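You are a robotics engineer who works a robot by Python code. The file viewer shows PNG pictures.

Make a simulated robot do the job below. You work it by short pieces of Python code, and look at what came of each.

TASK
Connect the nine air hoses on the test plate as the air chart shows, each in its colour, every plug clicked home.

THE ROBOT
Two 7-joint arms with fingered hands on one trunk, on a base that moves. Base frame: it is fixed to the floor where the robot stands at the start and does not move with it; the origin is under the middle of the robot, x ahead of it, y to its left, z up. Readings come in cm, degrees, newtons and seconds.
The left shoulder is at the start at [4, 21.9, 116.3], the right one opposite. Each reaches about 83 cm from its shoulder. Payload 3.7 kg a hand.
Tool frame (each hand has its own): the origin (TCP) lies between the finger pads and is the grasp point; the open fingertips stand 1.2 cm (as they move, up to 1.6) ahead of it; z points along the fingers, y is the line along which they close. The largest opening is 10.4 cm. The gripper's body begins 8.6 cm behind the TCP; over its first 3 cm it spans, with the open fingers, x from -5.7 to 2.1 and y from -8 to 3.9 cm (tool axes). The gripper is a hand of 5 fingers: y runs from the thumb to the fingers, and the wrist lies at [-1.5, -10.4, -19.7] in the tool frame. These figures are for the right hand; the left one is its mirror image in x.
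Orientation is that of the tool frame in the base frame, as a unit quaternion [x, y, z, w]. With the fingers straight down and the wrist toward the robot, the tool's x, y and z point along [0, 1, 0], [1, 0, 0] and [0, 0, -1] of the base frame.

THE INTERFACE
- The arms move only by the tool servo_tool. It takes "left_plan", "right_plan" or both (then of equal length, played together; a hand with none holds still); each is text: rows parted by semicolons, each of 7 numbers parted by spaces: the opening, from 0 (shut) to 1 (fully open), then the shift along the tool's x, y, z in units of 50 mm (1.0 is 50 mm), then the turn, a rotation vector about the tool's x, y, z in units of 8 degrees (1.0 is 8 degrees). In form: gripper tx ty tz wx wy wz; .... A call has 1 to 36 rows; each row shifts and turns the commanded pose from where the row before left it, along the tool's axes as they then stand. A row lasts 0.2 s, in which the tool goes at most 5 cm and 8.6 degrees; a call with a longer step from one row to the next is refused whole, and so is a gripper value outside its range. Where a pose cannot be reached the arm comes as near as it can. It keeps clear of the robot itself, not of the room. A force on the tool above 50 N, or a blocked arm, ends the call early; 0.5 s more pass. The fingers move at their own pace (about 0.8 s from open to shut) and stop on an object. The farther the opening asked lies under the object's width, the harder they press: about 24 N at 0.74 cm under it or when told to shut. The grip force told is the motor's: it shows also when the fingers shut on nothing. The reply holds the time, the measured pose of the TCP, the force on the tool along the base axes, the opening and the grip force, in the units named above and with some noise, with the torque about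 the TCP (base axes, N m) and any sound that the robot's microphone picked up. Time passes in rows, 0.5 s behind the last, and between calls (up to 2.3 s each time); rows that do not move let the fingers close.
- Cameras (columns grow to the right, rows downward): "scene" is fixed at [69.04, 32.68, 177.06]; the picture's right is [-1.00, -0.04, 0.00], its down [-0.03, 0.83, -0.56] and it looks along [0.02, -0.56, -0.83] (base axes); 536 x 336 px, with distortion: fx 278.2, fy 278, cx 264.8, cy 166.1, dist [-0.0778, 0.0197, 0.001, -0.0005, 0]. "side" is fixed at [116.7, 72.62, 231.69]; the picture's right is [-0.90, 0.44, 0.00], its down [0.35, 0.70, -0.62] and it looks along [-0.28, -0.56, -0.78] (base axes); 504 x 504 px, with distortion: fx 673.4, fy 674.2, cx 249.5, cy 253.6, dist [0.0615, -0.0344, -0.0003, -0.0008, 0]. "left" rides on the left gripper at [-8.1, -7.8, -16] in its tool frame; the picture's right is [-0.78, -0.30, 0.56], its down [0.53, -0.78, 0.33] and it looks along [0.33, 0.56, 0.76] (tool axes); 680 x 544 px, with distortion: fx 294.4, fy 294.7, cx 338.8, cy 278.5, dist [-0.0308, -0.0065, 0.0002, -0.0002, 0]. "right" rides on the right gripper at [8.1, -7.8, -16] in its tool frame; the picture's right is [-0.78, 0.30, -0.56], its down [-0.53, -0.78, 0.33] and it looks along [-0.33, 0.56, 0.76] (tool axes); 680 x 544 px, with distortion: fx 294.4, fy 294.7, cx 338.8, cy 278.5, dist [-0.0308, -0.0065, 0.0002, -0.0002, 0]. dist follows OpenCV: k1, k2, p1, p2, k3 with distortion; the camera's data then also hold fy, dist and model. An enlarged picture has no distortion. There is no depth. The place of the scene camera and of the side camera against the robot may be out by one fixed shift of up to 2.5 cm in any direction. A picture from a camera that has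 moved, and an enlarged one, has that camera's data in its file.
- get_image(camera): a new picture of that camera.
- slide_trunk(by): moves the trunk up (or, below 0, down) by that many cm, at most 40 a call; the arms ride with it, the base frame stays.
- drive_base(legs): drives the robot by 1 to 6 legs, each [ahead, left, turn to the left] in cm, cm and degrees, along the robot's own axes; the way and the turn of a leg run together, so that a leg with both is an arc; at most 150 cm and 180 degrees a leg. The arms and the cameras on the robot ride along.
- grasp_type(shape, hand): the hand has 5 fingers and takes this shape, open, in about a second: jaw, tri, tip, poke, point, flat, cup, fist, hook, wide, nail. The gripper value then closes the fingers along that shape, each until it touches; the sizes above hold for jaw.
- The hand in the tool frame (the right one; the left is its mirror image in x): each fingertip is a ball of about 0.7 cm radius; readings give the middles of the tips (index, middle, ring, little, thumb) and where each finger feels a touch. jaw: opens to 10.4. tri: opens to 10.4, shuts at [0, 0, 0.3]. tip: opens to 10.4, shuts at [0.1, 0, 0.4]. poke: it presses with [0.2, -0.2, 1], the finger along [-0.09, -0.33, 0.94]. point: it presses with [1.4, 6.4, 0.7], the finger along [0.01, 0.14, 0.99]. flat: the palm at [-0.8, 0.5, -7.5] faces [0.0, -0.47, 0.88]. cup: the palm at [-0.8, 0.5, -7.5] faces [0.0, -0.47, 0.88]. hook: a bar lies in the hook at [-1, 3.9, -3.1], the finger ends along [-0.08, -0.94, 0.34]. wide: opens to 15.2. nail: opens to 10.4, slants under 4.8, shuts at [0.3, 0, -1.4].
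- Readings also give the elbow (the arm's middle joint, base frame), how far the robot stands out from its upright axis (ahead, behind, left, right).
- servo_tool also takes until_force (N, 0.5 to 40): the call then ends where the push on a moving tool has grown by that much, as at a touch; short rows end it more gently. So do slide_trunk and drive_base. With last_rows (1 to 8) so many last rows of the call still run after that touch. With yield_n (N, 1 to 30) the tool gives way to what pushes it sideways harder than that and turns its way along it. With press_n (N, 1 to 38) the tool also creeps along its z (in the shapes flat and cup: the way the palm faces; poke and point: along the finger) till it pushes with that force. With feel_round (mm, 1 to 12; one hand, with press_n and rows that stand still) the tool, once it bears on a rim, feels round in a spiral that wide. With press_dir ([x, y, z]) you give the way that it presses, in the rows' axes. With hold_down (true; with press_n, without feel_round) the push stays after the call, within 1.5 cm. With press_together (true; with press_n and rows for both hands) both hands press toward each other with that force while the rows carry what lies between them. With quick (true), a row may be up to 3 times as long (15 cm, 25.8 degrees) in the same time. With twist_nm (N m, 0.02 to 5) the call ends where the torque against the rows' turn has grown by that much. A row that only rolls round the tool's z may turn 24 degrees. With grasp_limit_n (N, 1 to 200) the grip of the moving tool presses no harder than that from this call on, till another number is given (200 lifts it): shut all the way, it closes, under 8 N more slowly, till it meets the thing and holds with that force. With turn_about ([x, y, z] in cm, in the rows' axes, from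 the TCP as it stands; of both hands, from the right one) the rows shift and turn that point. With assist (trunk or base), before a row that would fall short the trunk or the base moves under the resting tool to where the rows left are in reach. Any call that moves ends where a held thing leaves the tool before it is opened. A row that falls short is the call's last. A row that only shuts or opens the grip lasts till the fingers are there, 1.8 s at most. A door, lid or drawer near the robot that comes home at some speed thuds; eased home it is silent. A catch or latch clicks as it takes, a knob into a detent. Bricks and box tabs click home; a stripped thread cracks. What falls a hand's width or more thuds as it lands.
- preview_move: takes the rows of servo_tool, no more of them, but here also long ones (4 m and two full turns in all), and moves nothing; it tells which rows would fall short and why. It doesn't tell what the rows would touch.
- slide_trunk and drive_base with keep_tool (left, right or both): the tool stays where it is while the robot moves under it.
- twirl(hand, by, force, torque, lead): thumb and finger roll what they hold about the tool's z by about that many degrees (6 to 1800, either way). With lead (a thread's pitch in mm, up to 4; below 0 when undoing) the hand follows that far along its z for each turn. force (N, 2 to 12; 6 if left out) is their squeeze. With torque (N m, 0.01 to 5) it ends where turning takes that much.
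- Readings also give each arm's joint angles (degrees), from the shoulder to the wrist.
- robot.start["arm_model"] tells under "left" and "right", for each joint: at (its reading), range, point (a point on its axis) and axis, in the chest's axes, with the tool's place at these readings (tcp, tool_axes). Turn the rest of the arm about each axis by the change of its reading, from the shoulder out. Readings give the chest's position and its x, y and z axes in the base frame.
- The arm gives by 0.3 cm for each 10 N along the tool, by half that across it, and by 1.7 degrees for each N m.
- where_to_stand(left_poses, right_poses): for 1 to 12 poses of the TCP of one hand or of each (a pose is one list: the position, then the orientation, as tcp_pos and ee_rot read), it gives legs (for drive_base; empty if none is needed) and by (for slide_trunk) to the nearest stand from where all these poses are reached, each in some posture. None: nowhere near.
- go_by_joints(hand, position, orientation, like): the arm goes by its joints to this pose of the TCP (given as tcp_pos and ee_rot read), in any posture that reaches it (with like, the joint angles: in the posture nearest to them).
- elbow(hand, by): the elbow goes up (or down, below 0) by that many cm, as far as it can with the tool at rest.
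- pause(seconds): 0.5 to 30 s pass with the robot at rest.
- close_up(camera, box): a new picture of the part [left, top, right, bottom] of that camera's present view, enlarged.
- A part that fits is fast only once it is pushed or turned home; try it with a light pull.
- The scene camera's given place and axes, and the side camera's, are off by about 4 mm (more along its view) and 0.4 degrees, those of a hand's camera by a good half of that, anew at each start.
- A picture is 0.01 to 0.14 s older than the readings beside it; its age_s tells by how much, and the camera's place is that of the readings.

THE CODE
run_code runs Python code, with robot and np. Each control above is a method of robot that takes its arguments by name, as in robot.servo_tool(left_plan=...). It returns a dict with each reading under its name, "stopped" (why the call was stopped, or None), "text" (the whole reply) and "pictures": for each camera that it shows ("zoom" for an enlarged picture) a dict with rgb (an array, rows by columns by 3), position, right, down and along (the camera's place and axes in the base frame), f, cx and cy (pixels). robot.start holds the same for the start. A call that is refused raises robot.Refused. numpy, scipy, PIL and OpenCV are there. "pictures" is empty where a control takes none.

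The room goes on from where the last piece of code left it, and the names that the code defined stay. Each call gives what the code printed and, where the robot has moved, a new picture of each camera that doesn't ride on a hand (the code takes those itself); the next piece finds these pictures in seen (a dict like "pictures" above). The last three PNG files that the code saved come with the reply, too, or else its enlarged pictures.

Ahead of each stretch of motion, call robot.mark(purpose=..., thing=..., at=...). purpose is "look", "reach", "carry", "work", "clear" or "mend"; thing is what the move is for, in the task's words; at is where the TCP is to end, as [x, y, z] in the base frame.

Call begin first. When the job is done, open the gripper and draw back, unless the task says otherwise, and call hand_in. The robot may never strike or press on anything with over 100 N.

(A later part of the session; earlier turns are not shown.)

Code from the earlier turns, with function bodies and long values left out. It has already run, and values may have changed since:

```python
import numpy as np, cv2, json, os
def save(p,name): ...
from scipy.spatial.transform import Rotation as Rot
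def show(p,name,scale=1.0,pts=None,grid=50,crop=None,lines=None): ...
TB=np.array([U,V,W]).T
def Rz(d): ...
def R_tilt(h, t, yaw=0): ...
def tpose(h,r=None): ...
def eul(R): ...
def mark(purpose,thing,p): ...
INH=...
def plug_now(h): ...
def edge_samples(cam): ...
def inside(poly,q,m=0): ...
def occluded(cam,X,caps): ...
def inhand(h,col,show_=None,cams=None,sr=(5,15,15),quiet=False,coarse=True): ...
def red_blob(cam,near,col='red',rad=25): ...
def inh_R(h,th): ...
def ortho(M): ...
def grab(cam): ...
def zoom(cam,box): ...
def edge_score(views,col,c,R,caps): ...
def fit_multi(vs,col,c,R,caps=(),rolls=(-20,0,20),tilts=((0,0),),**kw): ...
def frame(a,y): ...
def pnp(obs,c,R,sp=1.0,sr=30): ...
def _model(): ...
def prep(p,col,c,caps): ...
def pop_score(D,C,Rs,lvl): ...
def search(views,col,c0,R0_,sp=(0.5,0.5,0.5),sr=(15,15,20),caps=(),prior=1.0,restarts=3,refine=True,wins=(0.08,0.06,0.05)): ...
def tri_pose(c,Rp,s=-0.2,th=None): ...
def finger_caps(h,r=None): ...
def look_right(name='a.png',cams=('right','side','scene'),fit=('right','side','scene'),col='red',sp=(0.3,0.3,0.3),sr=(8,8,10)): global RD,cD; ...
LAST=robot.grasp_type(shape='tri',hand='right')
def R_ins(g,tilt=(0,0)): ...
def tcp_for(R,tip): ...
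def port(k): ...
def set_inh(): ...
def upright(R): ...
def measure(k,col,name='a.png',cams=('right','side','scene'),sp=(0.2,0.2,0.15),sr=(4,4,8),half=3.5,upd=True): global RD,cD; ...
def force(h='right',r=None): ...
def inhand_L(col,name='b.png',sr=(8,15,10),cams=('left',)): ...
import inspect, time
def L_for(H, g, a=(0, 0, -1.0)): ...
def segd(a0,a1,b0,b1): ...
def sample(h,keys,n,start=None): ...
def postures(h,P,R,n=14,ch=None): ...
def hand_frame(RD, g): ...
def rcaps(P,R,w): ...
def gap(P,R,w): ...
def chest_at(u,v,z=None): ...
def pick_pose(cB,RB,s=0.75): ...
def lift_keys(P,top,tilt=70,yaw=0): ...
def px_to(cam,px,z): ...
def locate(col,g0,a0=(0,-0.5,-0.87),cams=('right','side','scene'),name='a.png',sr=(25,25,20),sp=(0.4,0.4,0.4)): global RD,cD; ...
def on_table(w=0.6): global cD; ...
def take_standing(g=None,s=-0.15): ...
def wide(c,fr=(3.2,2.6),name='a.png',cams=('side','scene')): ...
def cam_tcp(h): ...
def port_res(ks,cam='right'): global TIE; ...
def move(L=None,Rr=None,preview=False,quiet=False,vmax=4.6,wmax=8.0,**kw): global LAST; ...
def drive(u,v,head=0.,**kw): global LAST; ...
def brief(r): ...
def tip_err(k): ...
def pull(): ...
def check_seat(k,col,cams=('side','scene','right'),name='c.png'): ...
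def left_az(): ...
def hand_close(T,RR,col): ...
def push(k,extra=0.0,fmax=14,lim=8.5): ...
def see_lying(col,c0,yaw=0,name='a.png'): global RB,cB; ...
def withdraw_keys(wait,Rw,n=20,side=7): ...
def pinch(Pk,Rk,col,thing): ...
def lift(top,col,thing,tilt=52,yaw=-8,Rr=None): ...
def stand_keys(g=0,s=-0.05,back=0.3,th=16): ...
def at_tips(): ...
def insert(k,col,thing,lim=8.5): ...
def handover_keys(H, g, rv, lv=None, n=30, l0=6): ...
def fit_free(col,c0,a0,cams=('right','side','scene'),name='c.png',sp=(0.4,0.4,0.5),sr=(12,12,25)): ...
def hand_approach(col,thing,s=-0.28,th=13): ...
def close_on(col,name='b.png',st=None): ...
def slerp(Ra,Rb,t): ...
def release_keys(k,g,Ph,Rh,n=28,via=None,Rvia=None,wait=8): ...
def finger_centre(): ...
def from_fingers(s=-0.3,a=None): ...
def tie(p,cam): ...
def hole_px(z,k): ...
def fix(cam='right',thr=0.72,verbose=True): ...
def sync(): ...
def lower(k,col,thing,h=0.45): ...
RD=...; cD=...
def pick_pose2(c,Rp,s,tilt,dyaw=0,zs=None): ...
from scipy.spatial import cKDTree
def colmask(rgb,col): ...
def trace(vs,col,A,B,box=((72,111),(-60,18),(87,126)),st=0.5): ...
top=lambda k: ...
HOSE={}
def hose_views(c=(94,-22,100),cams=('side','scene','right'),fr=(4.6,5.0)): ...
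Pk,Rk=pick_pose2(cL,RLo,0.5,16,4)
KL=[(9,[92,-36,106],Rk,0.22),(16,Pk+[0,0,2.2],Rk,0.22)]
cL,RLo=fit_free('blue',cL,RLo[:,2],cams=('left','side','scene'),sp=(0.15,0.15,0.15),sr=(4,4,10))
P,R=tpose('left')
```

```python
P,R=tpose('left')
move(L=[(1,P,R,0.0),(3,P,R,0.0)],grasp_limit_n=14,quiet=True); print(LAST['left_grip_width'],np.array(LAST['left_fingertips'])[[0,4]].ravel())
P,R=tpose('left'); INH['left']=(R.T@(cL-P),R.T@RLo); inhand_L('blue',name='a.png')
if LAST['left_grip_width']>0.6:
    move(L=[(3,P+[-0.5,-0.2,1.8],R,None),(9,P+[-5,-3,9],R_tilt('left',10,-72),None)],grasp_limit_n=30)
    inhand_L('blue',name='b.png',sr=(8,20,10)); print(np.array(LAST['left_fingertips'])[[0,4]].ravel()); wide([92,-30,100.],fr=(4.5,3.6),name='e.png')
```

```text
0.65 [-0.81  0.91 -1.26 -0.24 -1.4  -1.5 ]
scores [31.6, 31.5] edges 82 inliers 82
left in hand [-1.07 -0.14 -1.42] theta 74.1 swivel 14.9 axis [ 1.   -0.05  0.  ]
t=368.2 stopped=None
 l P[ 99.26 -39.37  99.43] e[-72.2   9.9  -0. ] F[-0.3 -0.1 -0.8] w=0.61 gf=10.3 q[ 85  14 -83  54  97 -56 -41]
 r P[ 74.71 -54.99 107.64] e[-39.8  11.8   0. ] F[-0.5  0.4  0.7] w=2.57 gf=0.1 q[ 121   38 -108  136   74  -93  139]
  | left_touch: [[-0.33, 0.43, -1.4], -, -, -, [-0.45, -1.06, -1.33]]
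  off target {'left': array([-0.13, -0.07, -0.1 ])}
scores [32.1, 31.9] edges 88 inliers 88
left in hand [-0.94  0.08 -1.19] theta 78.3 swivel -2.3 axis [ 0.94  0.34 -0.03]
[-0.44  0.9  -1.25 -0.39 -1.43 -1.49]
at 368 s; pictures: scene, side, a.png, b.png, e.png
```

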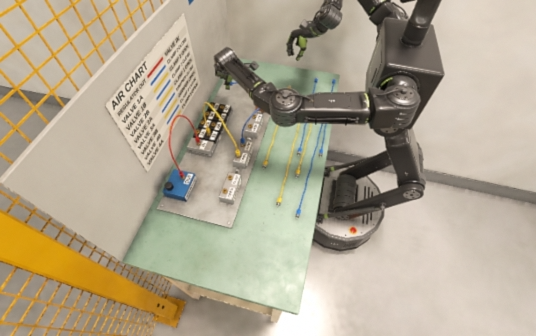

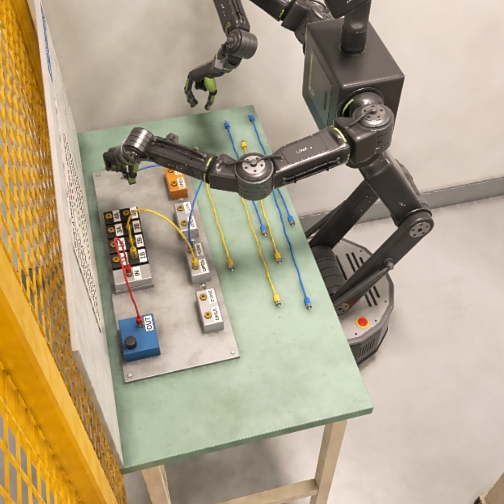

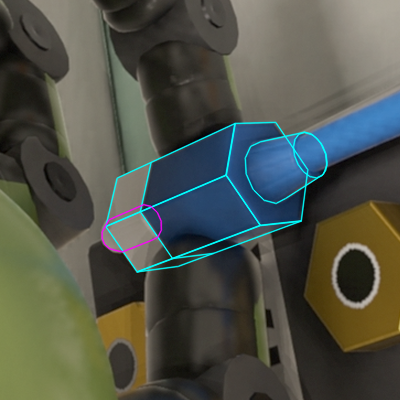

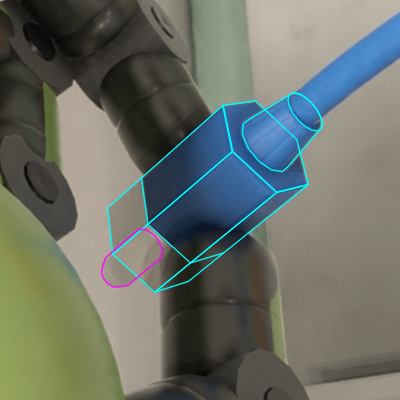

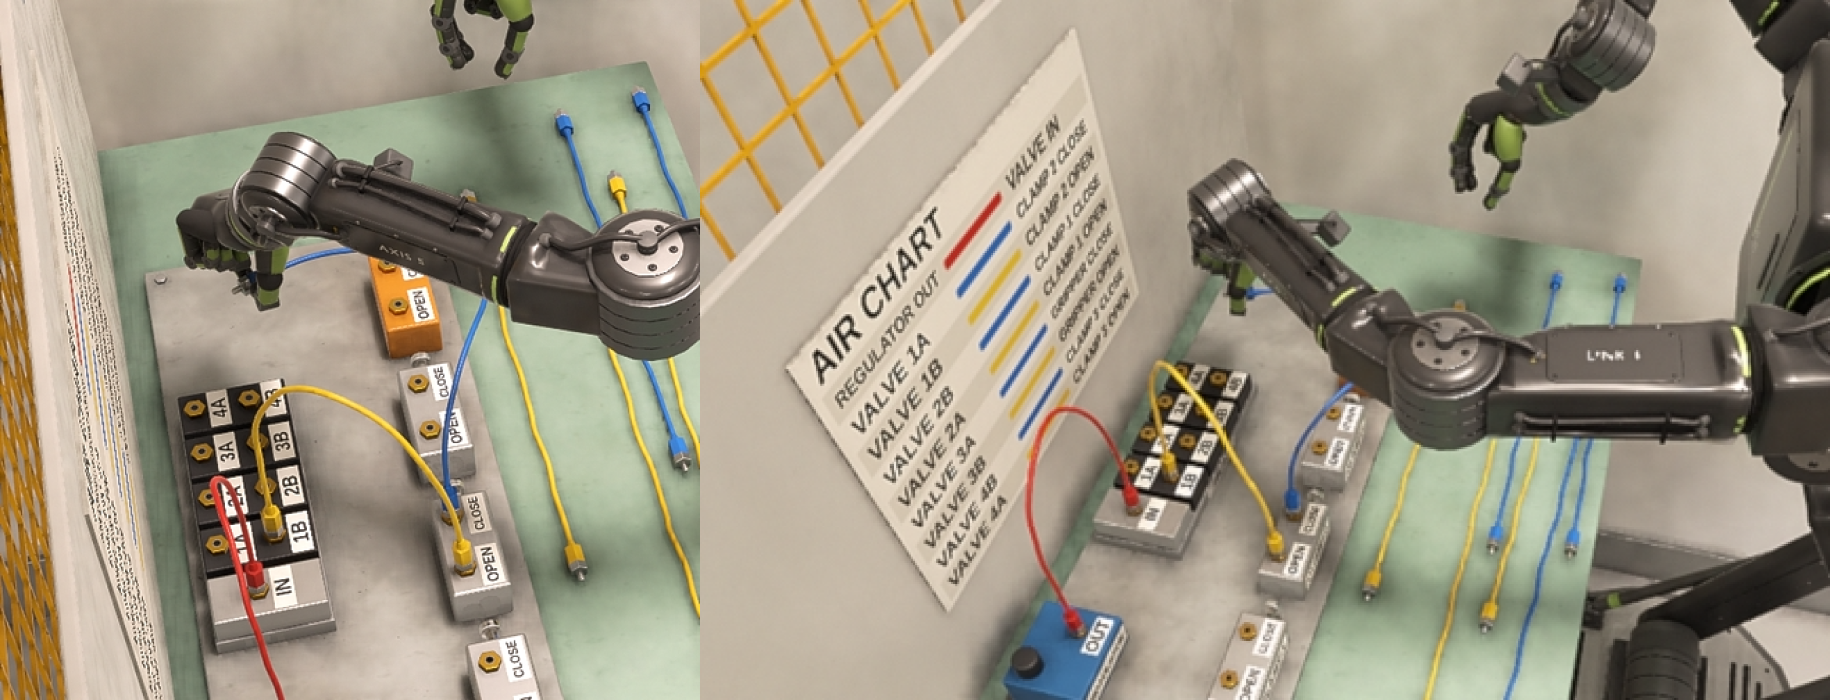

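```python
def meet(H,g,n=24,rv=None,lv=None,col='blue',thing='',purpose='carry'):
    global cD,RD
    H=np.array(H,float); PL,RL=L_for(H,g); Rp=frame([0,0,-1.],Rz(g+3)@[1,0,0]); T,RR=tri_pose(H,Rp,s=-0.3); pre=T-Rz(g)@[0,1,0]*5.5+[0,0,3.5]
    KR=(rv or [])+[(n-2,pre,RR,0.25)]; KL=(lv or [])+[(n,PL,RL,None)]
    if move(L=KL,Rr=KR,preview=True):
        mark(purpose,thing,PL); move(L=KL,Rr=KR); fix(thr=0.6)
        cD,RD=plug_now('left')
        look_right(name='a.png',cams=('left','right','side','scene'),fit=('right','side','scene'),col=col,sp=(0.3,0.3,0.3),sr=(15,15,15))
        save(grab('right'),'b.png'); wide([92,-28,102.],fr=(4.2,3.4),name='e.png'); return True
P,R=tpose('left'); PL,RL=L_for((84,-41.5,107),-50)
meet((84,-41.5,107),-50,n=24,lv=[(12,[91,-42,106],slerp(R,RL,0.5),None)],thing='blue hose plug, to the right hand',purpose='mend')
```

```text
24 rows: every row is in reach
t=374.2 stopped=None
 l P[ 84.53 -42.2  105.83] e[ 28.1 -77.8 -12.1] F[ 0.7  0.8 -0.7] w=0.56 gf=10.4 q[ 18  12 -44 125 -26 -62 121]
 r P[ 79.62 -44.78 111.27] e[-46.9  10.9   0. ] F[0.3 1.  0.7] w=2.57 gf=0.1 q[ 120   16 -103  111   84  -98  141]
  | left_touch: [[-0.37, 0.5, -1.23], -, -, -, [-0.32, -0.95, -1.34]]
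  off target {'left': array([-0.06,  0.08, -0.01]), 'right': array([-0.05,  0.23,  0.12])}
fix right [ 0.02  0.03 -0.01] raw-cam [-0.04 -0.01  0.04] {'C3O': (0.82, 0.01), 'GO': (0.79, 0.03)}
scores [133.0, 132.7] edges 249 inliers 214
plug [ 83.61 -41.39 106.95] [ 0.1  -0.02 -0.99] in hand [4.29 0.27 5.21] [-0.13  0.09  0.99] tips in plug frame [array([ 1.53,  4.33, -4.18]), array([ 1.26,  5.94, -3.96]), array([-2.6 ,  4.52, -4.48])]
at 374 s; pictures: scene, side, a.png, b.png, e.png
```

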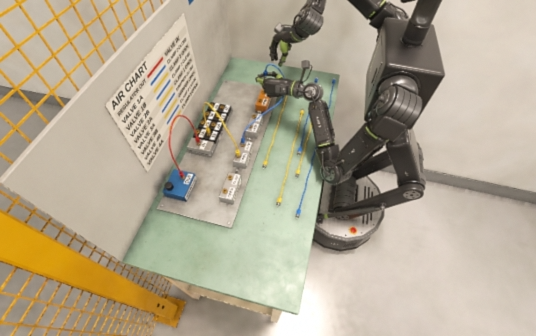

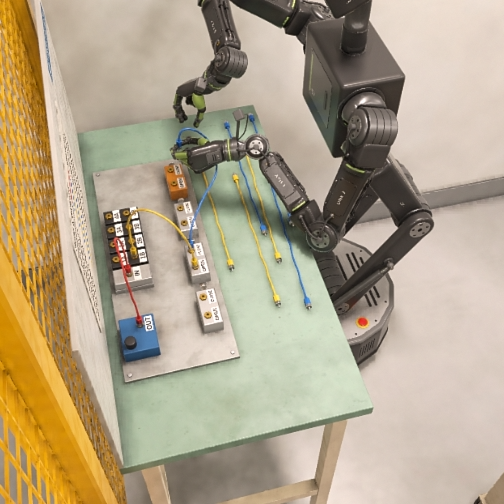

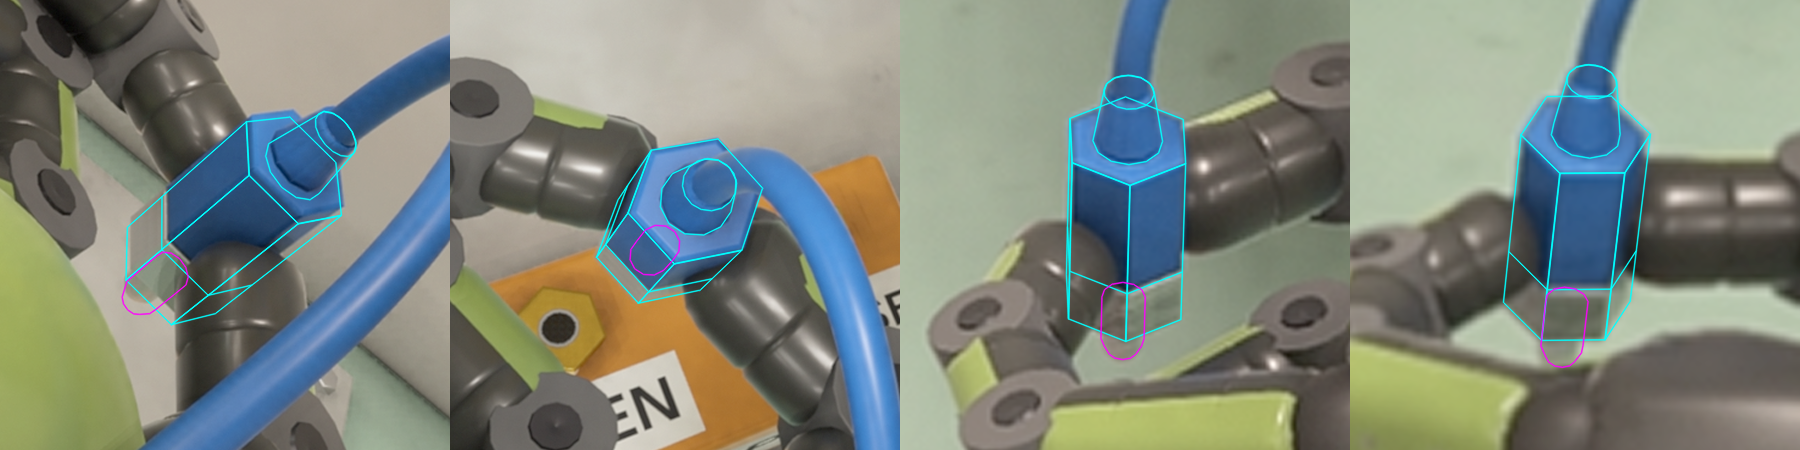

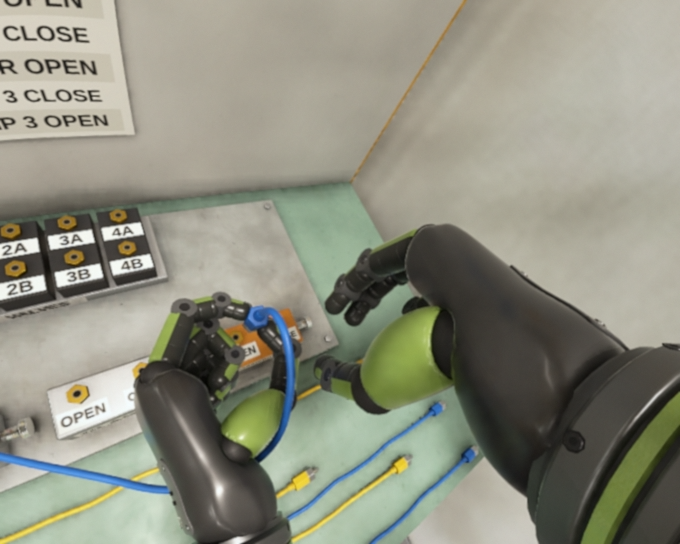

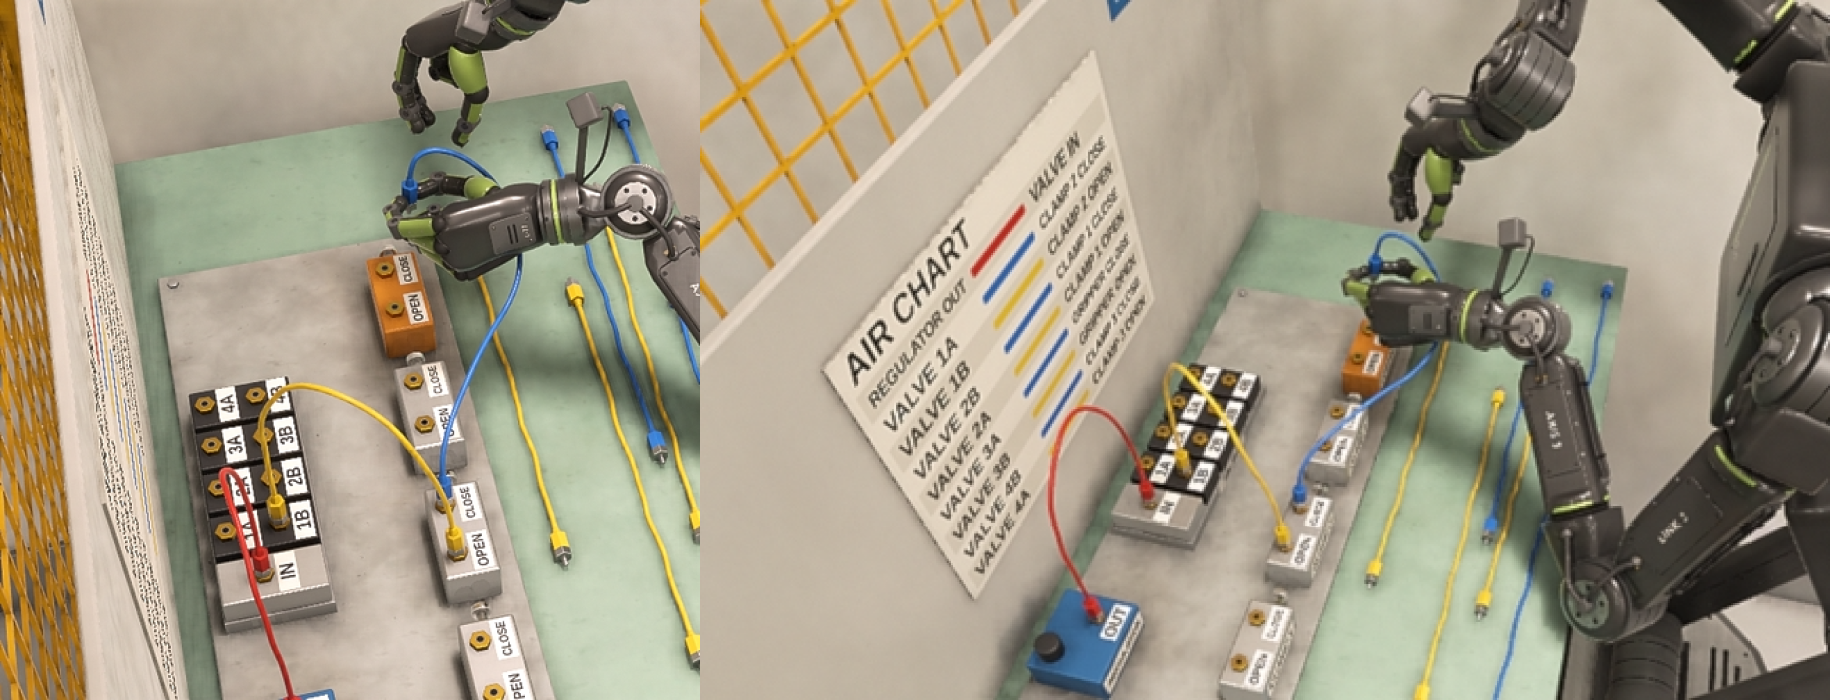

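```python
KL=[(9,[83.5,-39,112],R_tilt('left',-42,35),None),(22,[82,-31,124],R_tilt('left',42,22),None)]
KR=[(9,[76,-58,109],R_tilt('right',-14,-35),None),(22,[76,-60,107],R_tilt('right',-14,-35),None)]
if move(L=KL,Rr=KR,preview=True):
    mark('mend','blue hose wound round the left hand',[82,-31,124])
    move(L=KL,Rr=KR); inhand_L('blue',name='a.png',sr=(8,20,10)); wide([86,-28,108.],fr=(4.2,3.4),name='e.png'); save(grab('right'),'b.png')
    c,Rp=plug_now('left'); HOSE['b1']=trace(hose_views((84,-28,108),fr=(4,4)),'blue',top('C2C'),c-1.7*Rp[:,2],box=((66,105),(-55,-5),(87,128)))
```

```text
25 rows: every row is in reach
t=376.5 stopped=stopped in row 10 (right hand): the arm was blocked (forearm on something outside); the commanded pose is now the measured one
 l P[ 83.88 -40.06 110.29] e[ 35.7 -53.7  -0.4] F[ 0.7  0.8 -1.3] w=0.36 gf=22.4 q[  42   12  -42  129    3 -100  104]
 r P[ 76.44 -55.42 109.57] e[-37.   13.8   0.2] F[-0.4  0.4 -0.4] w=2.57 gf=0.1 q[ 122   42 -106  134   73  -91  132]
  | left_touch: [[-0.26, 0.55, -1.2], -, -, -, [-0.32, -0.99, -1.45]]
  | the right forearm leant on something, up to 23 N
  | stopped in row 10 (right hand): the arm was blocked (forearm on something outside); the commanded pose is now the measured one
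  off target {'left': array([  1.88,  -9.06, -13.71]), 'right': array([0.44, 4.58, 2.57])}
scores [35.0, 35.0] edges 75 inliers 73
left in hand [-0.81  0.07 -1.09] theta 71.9 swivel 2.2 axis [-0.15  0.28 -0.95]
blue no path
at 381 s; pictures: scene, side, a.png, e.png, b.png
```

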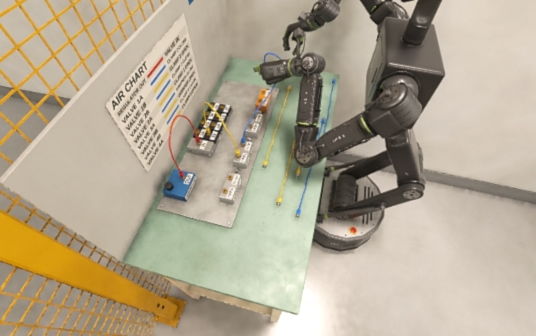

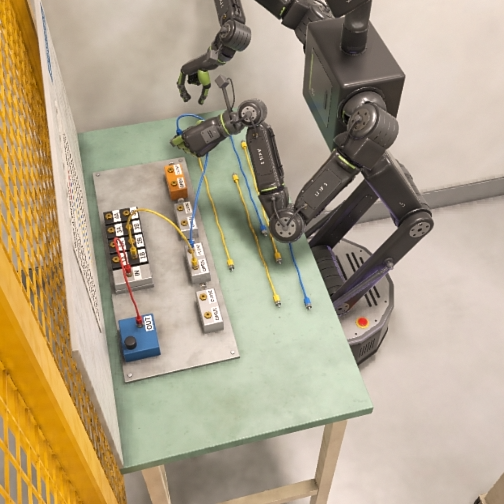

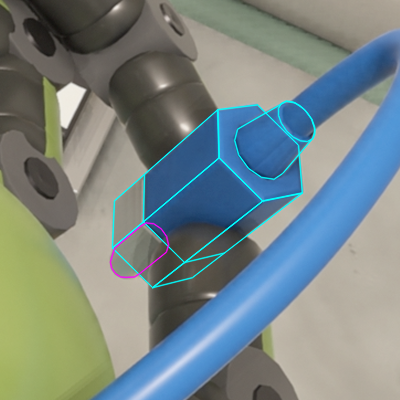

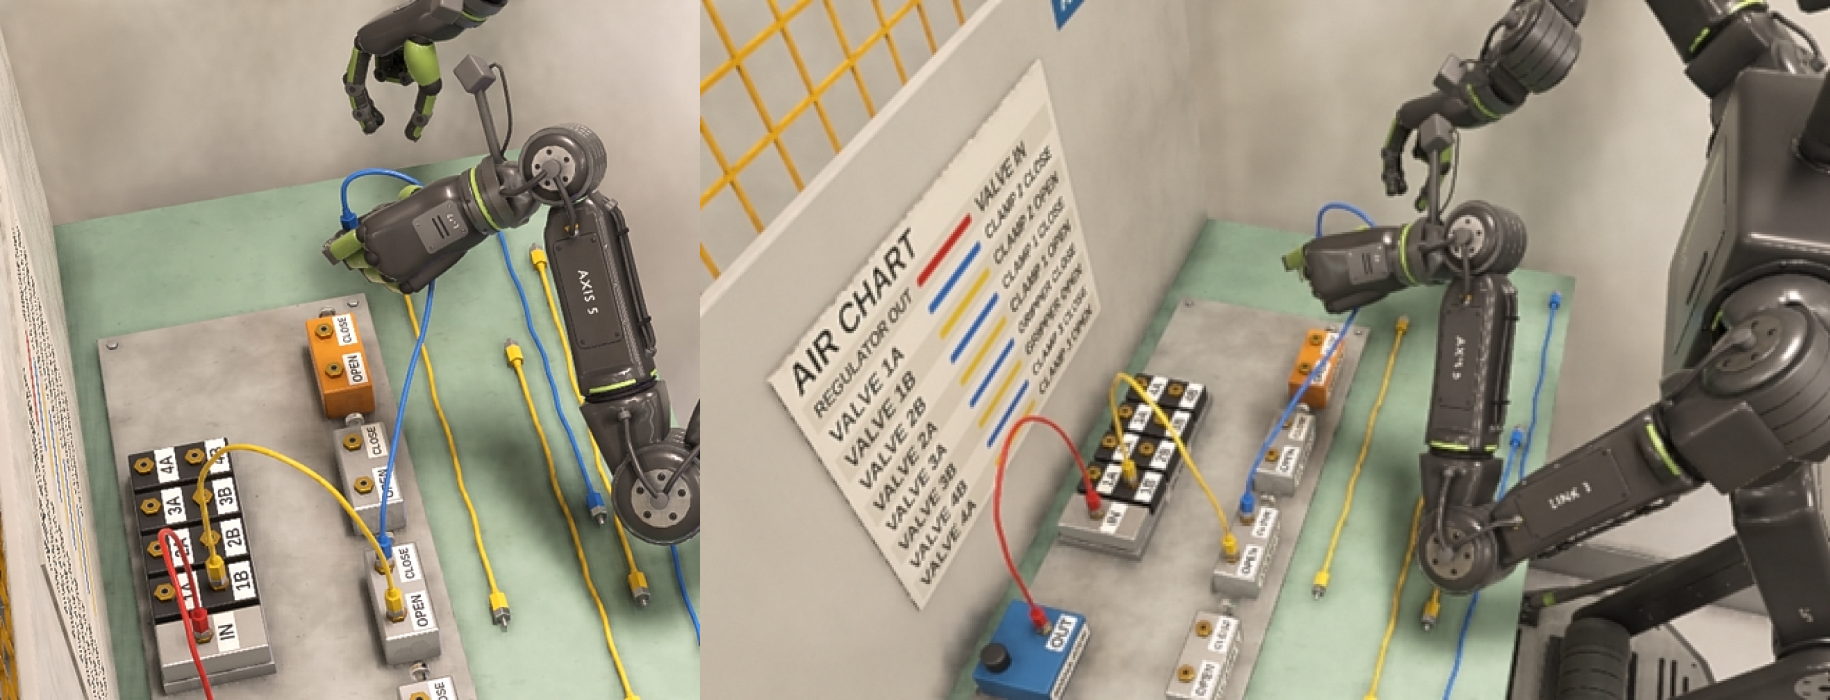

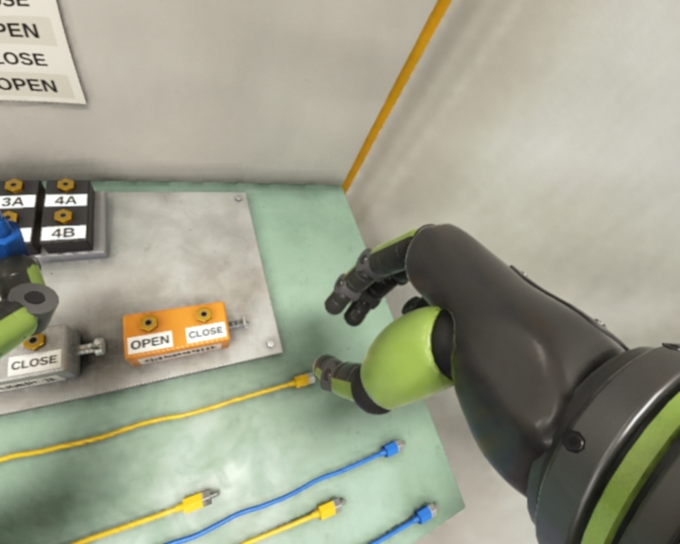

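```python
print(LAST['text'])
for h in('left','right'): print(h,'elbow',TB.T@np.array(LAST[h+'_elbow']))
# skirting board: top and bottom edge in the scene picture
show(grab('scene'),'a.png',2.4,crop=(200,40,536,260))
show(grab('side'),'b.png',2.0,crop=(180,0,504,300))
```

```text
time_s: 376.5
left_tcp_pos: [73.52, -56.86, 110.32]
left_ee_rot: [0.488, 0.747, -0.245, 0.38]
left_force: [0.8, 0.6, -1.3]
left_ft_torque: [-0.07, -0.05, -0.06]
left_grip_width: 0.36
left_gripper_force: 22.4
left_shape: nail
left_fingertips: [[-0.33, 0.83, -1.2], [0.83, -0.18, -5.95], [2.49, -0.4, -6.5], [3.77, -0.48, -7.0], [-0.23, -1.38, -1.38]]
left_touch: [[-0.26, 0.55, -1.2], -, -, -, [-0.32, -0.99, -1.45]]
left_joint angles: [41.9, 12.1, -41.5, 129.4, 2.8, -100.0, 103.9]
left_elbow: [56.14, -26.16, 99.22]
right_tcp_pos: [63.04, -70.27, 109.6]
right_ee_rot: [0.93, 0.347, 0.113, -0.043]
right_force: [-0.3, 0.5, -0.4]
right_ft_torque: [0.0, 0.02, -0.02]
right_grip_width: 2.57
right_gripper_force: 0.1
right_shape: tri
right_fingertips: [[0.83, 2.04, 0.37], [-0.82, 2.02, 0.37], [-2.49, -0.77, -5.55], [-3.69, -0.72, -6.17], [0.05, -2.03, 0.31]]
right_joint angles: [121.5, 42.2, -106.5, 134.0, 73.1, -90.8, 131.9]
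right_elbow: [41.46, -93.52, 133.68]
left joints allow a turn about the tool's z of: [360.0, -20.0]
right joints allow a turn about the tool's z of: [90.0, -280.0]
the right forearm leant on something, up to 23 N
trunk travel left (down, up): [-44.9, 2.3]
robot x, y, heading: [25.2, -47.19, -11.9]
stands out: [52.2, 30.7, 34.7, 48.8]
chest position: [25.6, -47.47, 121.16]
chest axes: [[0.9786, -0.2058, -0.002], [0.2058, 0.9786, -0.0001], [0.002, -0.0004, 1.0]]
stops so far: 3
stopped in row 10 (right hand): the arm was blocked (forearm on something outside); the commanded pose is now the measured one
left elbow [ 60.39 -13.75  99.22]
right elbow [ 60.23 -82.69 133.68]
at 381 s; pictures: a.png, b.png
```

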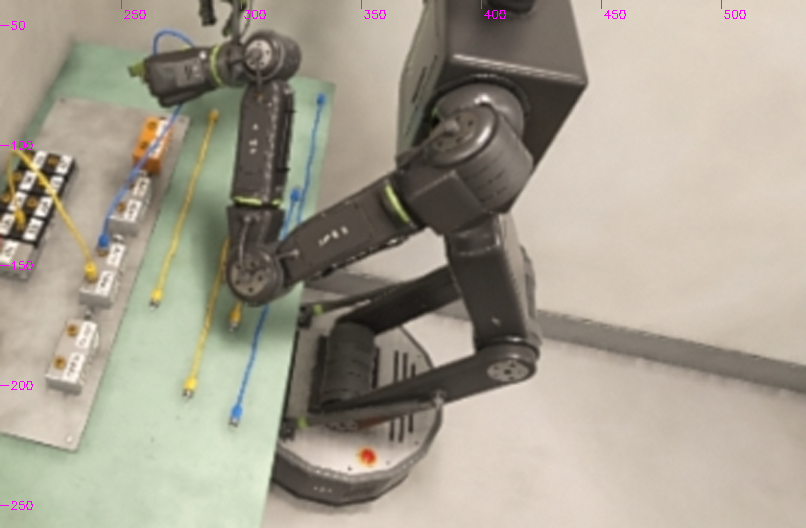

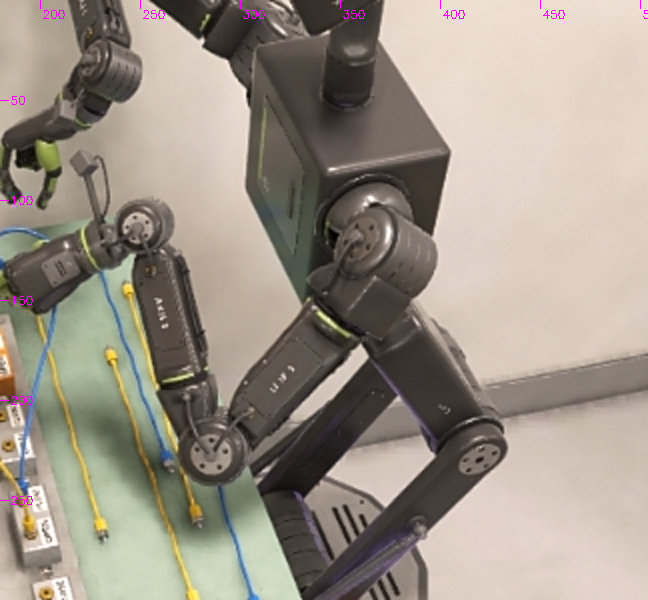

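```python
_brief=brief
def brief(r):
    _brief(r); print('  elbows',(TB.T@np.array(r['left_elbow'])).round(),(TB.T@np.array(r['right_elbow'])).round())
mark('mend','blue hose wound round the left hand',tpose('left')[0]+[0,10.5,0])
drive(34.3,-30.0)
KL=[(7,[82.5,-31,116],R_tilt('left',-15,30),None),(17,[80,-28,126],R_tilt('left',42,18),None)]
if move(L=KL,preview=True):
    move(L=KL); inhand_L('blue',name='a.png',sr=(8,20,10)); wide([86,-28,108.],fr=(4.2,3.4),name='e.png'); save(grab('right'),'b.png')
    c,Rp=plug_now('left'); HOSE['b1']=trace(hose_views((84,-28,108),fr=(4,4)),'blue',top('C2C'),c-1.7*Rp[:,2],box=((66,105),(-55,-5),(87,128)))
```

```text
base (array([ 34.66, -30.16,   0.  ]), -11.7) [27.68, -36.86, 121.25]
t=382.8 stopped=None
 l P[ 83.61 -29.28 110.21] e[ 35.9 -53.5  -0.6] F[ 0.4 -0.5 -0.7] w=0.31 gf=11.2 q[  42   12  -42  129    3 -100  104]
 r P[ 76.11 -44.77 109.53] e[-36.9  13.7   0.1] F[-0.2  0.4 -0.2] w=2.57 gf=0.0 q[ 122   42 -106  134   73  -91  132]
  | left_touch: [[-0.64, 0.58, -1.14], -, -, -, [-0.3, -0.92, -1.46]]
  elbows [60. -3. 99.] [ 60. -72. 134.]
17 rows: every row is in reach
t=387.4 stopped=None
 l P[ 79.84 -27.85 125.97] e[18.  41.7 -0.3] F[-0.3  0.1  0.1] w=0.33 gf=10.4 q[ 135  -10 -110   68   96 -116   62]
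 r P[ 76.11 -44.74 109.58] e[-36.9  13.7   0.1] F[0.5 0.7 0.7] w=2.57 gf=0.1 q[ 121   42 -106  134   73  -91  132]
  | left_touch: [[-0.22, 0.54, -1.11], -, -, -, [0.02, -0.82, -1.28]]
  elbows [ 61. -16. 142.] [ 60. -72. 134.]
  off target {'left': array([-0.16,  0.15, -0.03])}
scores [38.8, 38.7] edges 74 inliers 74
left in hand [-0.72  0.01 -1.06] theta 73.2 swivel 5.8 axis [-0.18  0.89  0.42]
blue len 41.3 [[86, -17, 95], [86, -18, 98], [85, -19, 101], [83, -20, 104], [81, -22, 106], [79, -25, 108], [77, -27, 110], [76, -29, 113], [76, -31, 116], [77, -33, 119], [78, -34, 121], [80, -33, 124], [81, -31, 126]]
at 387 s; pictures: scene, side, a.png, e.png, b.png
```

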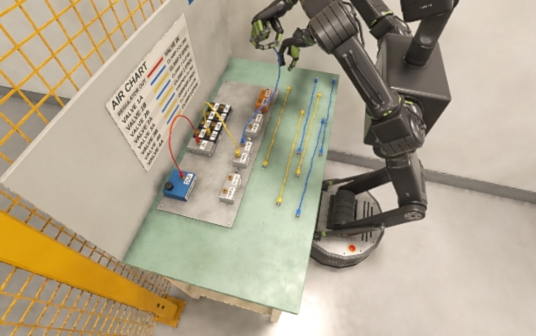

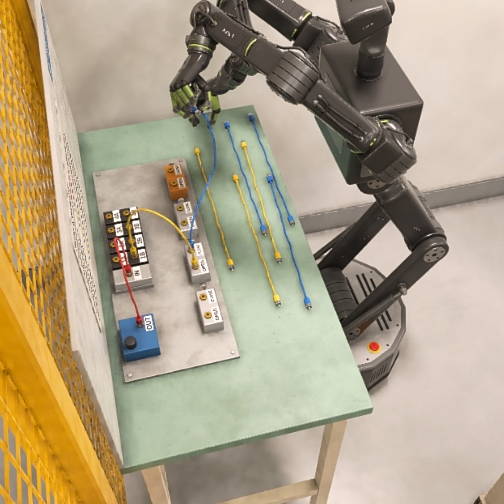

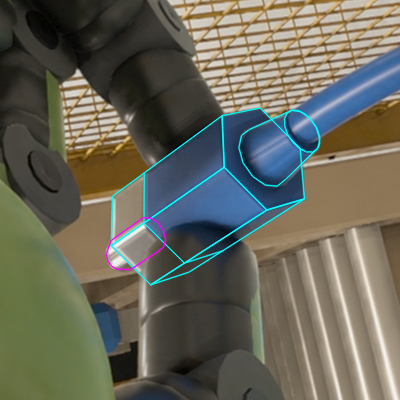

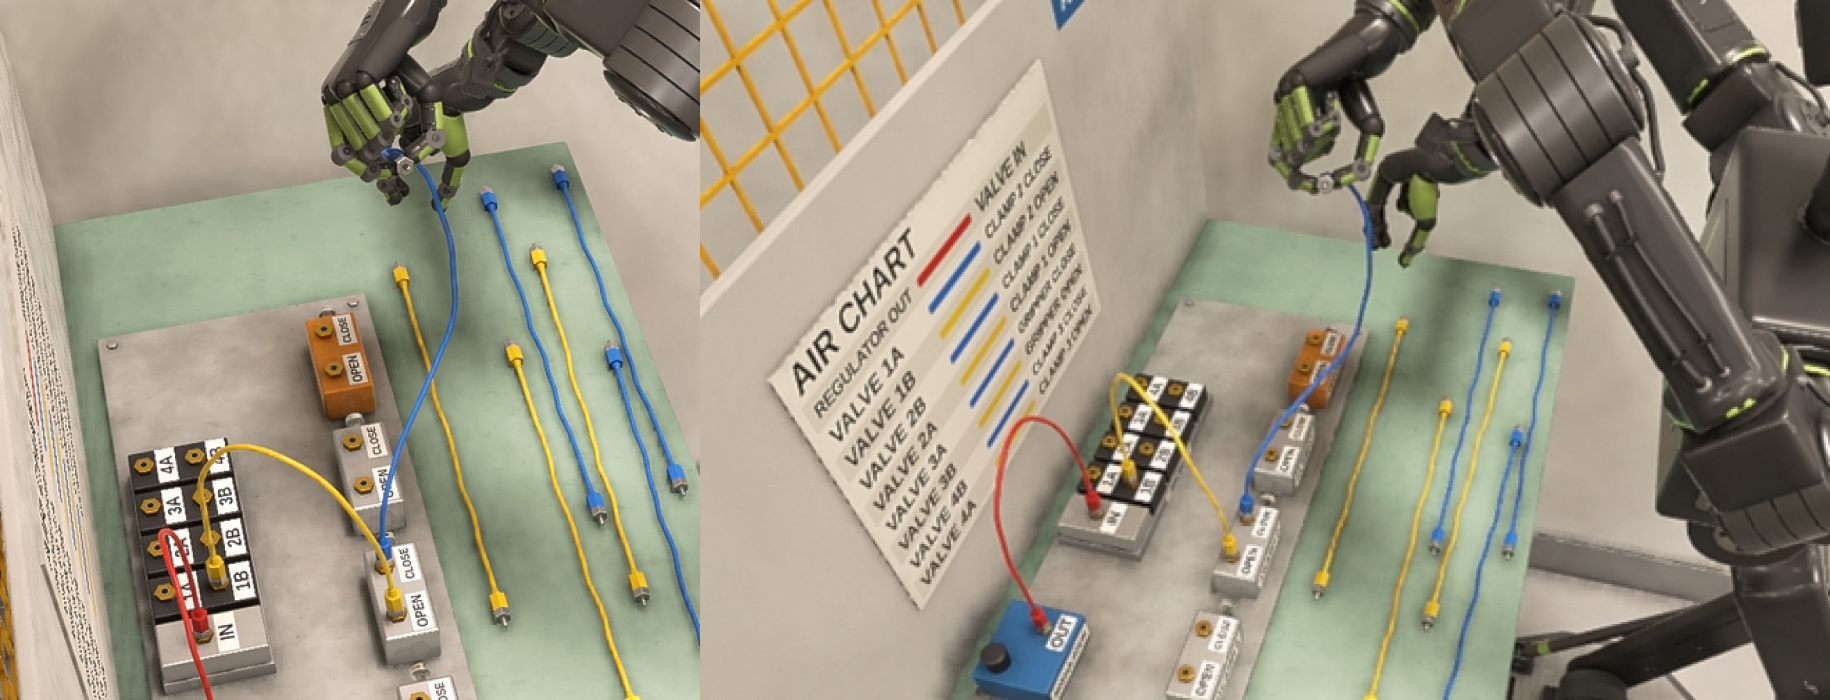

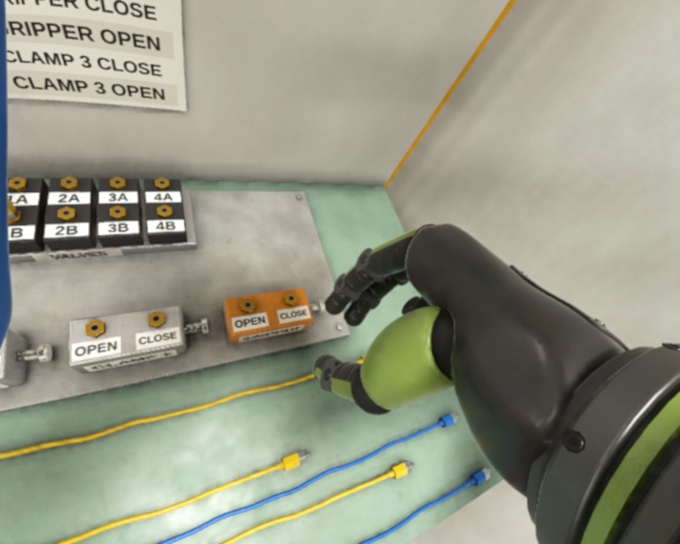

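```python
from scipy.optimize import minimize
NS=14; LH=42.0
def rod_fk(x,A,RA):
    l=LH/NS; E=Rot.from_rotvec(x.reshape(-1,3)).as_matrix(); Rs=np.empty((NS+1,3,3)); P=np.empty((NS+1,3)); R=RA; p=np.array(A,float)
    for i in range(NS+1):
        R=R@E[i]; Rs[i]=R; P[i]=p; p=p+l*R[:,2]
    return P,Rs
def rod_solve(x0,A,RA,B,RB,Lg=15.,gj=0.8,obs=None,free_tw=False):
    # EI=1; joints 0..NS, frames z along the hose from A to B; obs: (centres,radii)
    l=LH/NS; w=l/Lg**3; K=np.tile([1,1,1e-3 if free_tw else gj],(NS+1,1))/l; K[0]*=2; K[-1]*=2; kp,kr=2.0,8.0
    def f(x):
        X=x.reshape(-1,3); P,Rs=rod_fk(x,A,RA); e=P[-1]-B; rv=Rot.from_matrix(Rs[-1]@RB.T).as_rotvec()
        En=0.5*np.sum(K*X*X)+w*P[:,2].sum()+0.5*kp*e@e+0.5*kr*rv@rv
        G=np.zeros((NS+1,3)); G[:,2]=w; G[-1]+=kp*e
        if obs is not None:
            M=np.vstack([P,(P[1:]+P[:-1])/2]); d=M[:,None]-obs[0][None]; n=np.linalg.norm(d,axis=2); pen=np.maximum(obs[1]+0.3-n,0); En+=0.5*0.3*np.sum(pen**2)
            g=-0.3*np.sum((pen/n)[...,None]*d,1); G+=g[:NS+1]; G[1:]+=g[NS+1:]/2; G[:-1]+=g[NS+1:]/2
        Fs=np.cumsum(G[::-1],0)[::-1]; Ms=np.cumsum(np.cross(P,G)[::-1],0)[::-1]; T=Ms-np.cross(P,Fs)+kr*rv
        Tl=np.einsum('nji,nj->ni',Rs,T); th=np.linalg.norm(X,axis=1)[:,None]+1e-9; c1=np.cross(X,Tl); c2=np.cross(X,c1)
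        g=Tl+(1-np.cos(th))/th**2*c1+(th-np.sin(th))/th**3*c2
        return En,(K*X+g).ravel()
    o=minimize(f,x0,jac=True,method='BFGS',options=dict(maxiter=400,gtol=2e-5)); return o.x,rod_fk(o.x,A,RA)[0]
def rod_init(Q,RA,RB,turns=0):
    s=np.r_[0,np.cumsum(np.linalg.norm(np.diff(Q,axis=0),axis=1))]; t=np.linspace(0,s[-1],NS+1); P=np.array([np.interp(t,s,Q[:,j]) for j in range(3)]).T
    D=list(np.diff(P,axis=0))+[RB[:,2]]; R=RA; X=[]
    for d in D:
        d=R.T@d/np.linalg.norm(d); ax=np.cross([0,0,1],d); n=np.linalg.norm(ax); v=ax/max(n,1e-9)*np.arctan2(n,d[2]); X.append(v); R=R@Rot.from_rotvec(v).as_matrix()
    return np.array(X),R
def with_twist(Q,RA,tang,tw):
    # initial guess with a total twist tw (deg); returns x and the end frame that belongs to it
    X,R=rod_init(Q,RA,frame(tang,[0.3,0.2,0.9])); out=[]; acc=np.eye(3); dz=Rz(tw/(NS+1))
    for v in X:
        E=acc.T@Rot.from_rotvec(v).as_matrix()@acc@dz; out.append(Rot.from_matrix(E).as_rotvec()); acc=acc@dz
    return np.ravel(out),R@acc
def cerr(P,Q): return float(np.mean(cKDTree(np.array([np.interp(np.linspace(0,len(Q)-1,300),np.arange(len(Q)),Q[:,j]) for j in range(3)]).T).query(P)[0]))
RA=np.eye(3); c,Rp=plug_now('left'); Bn=c-1.7*Rp[:,2]; t0=time.time()
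for Lg in(11,15,20):
    for tw in(-180,-90,-45,0,45,90,180):
        x,RB=with_twist(HOSE['b1'],RA,Rp[:,2],tw); x,P=rod_solve(x,top('C2C'),RA,Bn,RB,Lg); print(Lg,tw,'%.2f'%cerr(P,HOSE['b1']),'tw %.0f'%np.degrees(x[2::3].sum()),end=' | ')
    print()
print(time.time()-t0)
```

```text
11 -180 5.37 tw -83 | 11 -90 4.80 tw -10 | 11 -45 4.42 tw 25 | 11 0 3.99 tw 58 | 11 45 3.56 tw 93 | 11 90 3.16 tw 129 | 11 180 2.55 tw 205 | 
15 -180 5.52 tw -75 | 15 -90 4.96 tw -1 | 15 -45 4.52 tw 32 | 15 0 3.98 tw 64 | 15 45 3.41 tw 95 | 15 90 2.89 tw 129 | 15 180 2.11 tw 203 | 
20 -180 5.59 tw -71 | 20 -90 5.04 tw 3 | 20 -45 4.60 tw 36 | 20 0 4.02 tw 66 | 20 45 3.38 tw 97 | 20 90 2.79 tw 129 | 20 180 1.93 tw 202 | 
6.126032590866089
at 387 s; pictures: none, as the robot has not moved
```

```python
for gj in(0.7,1.4):
  for Lg in(12,18):
    for tw in(180,240,300,360,420):
        x,RB=with_twist(HOSE['b1'],RA,Rp[:,2],tw); x,P=rod_solve(x,top('C2C'),RA,Bn,RB,Lg,gj); print(gj,Lg,tw,'%.2f'%cerr(P,HOSE['b1']),'tw %.0f'%np.degrees(x[2::3].sum()),end=' | ')
    print()
print(P.round().astype(int).tolist())
# the two finished arches and the loose shape, for the weight-to-stiffness length
for Lg in(9,12,15,20):
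    o=[]
    for Q,A,B,tg in((HOSE['y1'],top('1B'),top('C2O'),[0,0,-1.]),(HOSE['r'],top('IN'),top('OUT'),[0,0,-1.])):
        x,RB=with_twist(Q,RA,np.array(tg),0); x,P=rod_solve(x,A,RA,B,RB,Lg); o.append((round(cerr(P,Q),2),round(P[:,2].max(),1)))
    print(Lg,o)
```

```text
0.7 12 180 2.55 tw 208 | 0.7 12 240 2.24 tw 261 | 0.7 12 300 2.01 tw 316 | 0.7 12 360 1.82 tw 371 | 0.7 12 420 1.68 tw 427 | 
0.7 18 180 2.17 tw 206 | 0.7 18 240 1.81 tw 259 | 0.7 18 300 1.56 tw 313 | 0.7 18 360 1.37 tw 368 | 0.7 18 420 1.23 tw 423 | 
1.4 12 180 1.79 tw 191 | 1.4 12 240 1.55 tw 245 | 1.4 12 300 1.37 tw 299 | 1.4 12 360 1.23 tw 354 | 1.4 12 420 1.13 tw 409 | 
1.4 18 180 1.35 tw 188 | 1.4 18 240 1.13 tw 241 | 1.4 18 300 1.00 tw 295 | 1.4 18 360 0.98 tw 349 | 1.4 18 420 1.08 tw 403 | 
[[86, -17, 95], [86, -17, 98], [85, -18, 101], [83, -18, 103], [81, -19, 105], [80, -21, 107], [78, -23, 109], [77, -25, 111], [76, -27, 113], [76, -29, 115], [76, -31, 117], [77, -33, 119], [79, -34, 121], [80, -33, 124], [81, -31, 126]]
9 [(6.75, np.float64(100.8)), (7.07, np.float64(100.7))]
12 [(0.82, np.float64(111.5)), (0.77, np.float64(111.6))]
15 [(0.82, np.float64(111.5)), (0.76, np.float64(111.7))]
20 [(0.81, np.float64(111.6)), (0.75, np.float64(111.7))]
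at 387 s; pictures: none, as the robot has not moved
```

```python
LG,GJ=18,1.4
def rel(RB,Rp): return Rp.T@RB
def sim_path(x,Rrel,poses,A,RA,obsf=None):
    out=[]
    for c,Rp in poses:
        x,P=rod_solve(x,A,RA,c-1.7*Rp[:,2],Rp@Rrel,LG,GJ,obs=None if obsf is None else obsf(c,Rp)); out.append(P)
    return x,out
def exit_dir(P,c):
    return [(int(np.degrees(np.arctan2(*(P[i]-c)[[1,0]]))),round(float(np.hypot(*(P[i]-c)[:2])),1),round(float(P[i,2]-c[2]),1)) for i in(-2,-3,-4,-5)]
P0,R0L=tpose('left')
for tw in(200,300):
    x0,RB=with_twist(HOSE['b1'],RA,Rp[:,2],tw); x0,P=rod_solve(x0,top('C2C'),RA,Bn,RB,LG,GJ); Rr_=rel(RB,Rp)
    for H,g in(((81,-36,107),-50),((74,-26,108),-50),((70,-18,108),-50),((74,-14,114),-60),((74,-26,108),-25)):
        PL,RL=L_for(H,g); ps=[]
        for t in np.linspace(0,1,9)[1:]:
            R=slerp(R0L,RL,t); Pp=P0+(PL-P0)*t; ps.append((Pp+R@INH['left'][0],R@INH['left'][1]))
        x,o=sim_path(x0,Rr_,ps,top('C2C'),RA); print(tw,H,g,'twist %.0f'%np.degrees(x[2::3].sum()),exit_dir(o[-1],np.array(H,float)),o[-1][[3,6,9]].round().astype(int).tolist())
```

```text
200 (81, -36, 107) -50 twist -150 [(116, 0.5, 4.7), (115, 1.9, 7.3), (112, 4.2, 9.2), (109, 7.1, 10.0)] [[84, -18, 103], [80, -20, 111], [78, -26, 117]]
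200 (74, -26, 108) -50 twist -149 [(123, 0.5, 4.7), (119, 2.1, 7.2), (115, 4.7, 8.7), (111, 7.6, 8.7)] [[82, -16, 102], [75, -14, 108], [71, -16, 115]]
200 (70, -18, 108) -50 twist -146 [(116, 0.7, 4.6), (112, 2.8, 6.7), (108, 5.8, 7.2), (103, 8.3, 5.8)] [[81, -15, 102], [74, -10, 105], [69, -8, 111]]
200 (74, -14, 114) -60 twist -52 [(140, 1.1, 4.5), (139, 3.9, 5.6), (138, 6.6, 4.3), (136, 7.7, 1.6)] [[82, -15, 102], [75, -12, 106], [69, -9, 113]]
200 (74, -26, 108) -25 twist -147 [(134, 0.5, 4.7), (131, 2.3, 7.1), (127, 5.0, 8.3), (122, 8.0, 7.8)] [[81, -17, 102], [74, -15, 107], [69, -17, 114]]
300 (81, -36, 107) -50 twist -73 [(90, 0.5, 4.7), (90, 1.9, 7.3), (89, 4.1, 9.3), (88, 6.9, 10.4)] [[85, -17, 104], [83, -19, 112], [81, -26, 117]]
300 (74, -26, 108) -50 twist -115 [(81, 0.4, 4.7), (79, 1.7, 7.4), (77, 3.9, 9.4), (75, 6.8, 10.3)] [[84, -15, 103], [81, -13, 111], [77, -17, 118]]
300 (70, -18, 108) -50 twist -151 [(71, 0.4, 4.7), (68, 1.9, 7.3), (65, 4.4, 9.0), (61, 7.3, 9.4)] [[84, -14, 103], [81, -9, 110], [75, -10, 116]]
300 (74, -14, 114) -60 twist -118 [(70, 0.8, 4.6), (68, 3.1, 6.6), (65, 6.0, 6.9), (62, 8.7, 5.6)] [[85, -14, 103], [82, -8, 109], [79, -5, 117]]
300 (74, -26, 108) -25 twist -128 [(90, 0.4, 4.7), (88, 1.7, 7.4), (86, 4.0, 9.3), (83, 6.9, 10.1)] [[84, -15, 103], [80, -13, 111], [76, -16, 118]]
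at 387 s; pictures: none, as the robot has not moved
```

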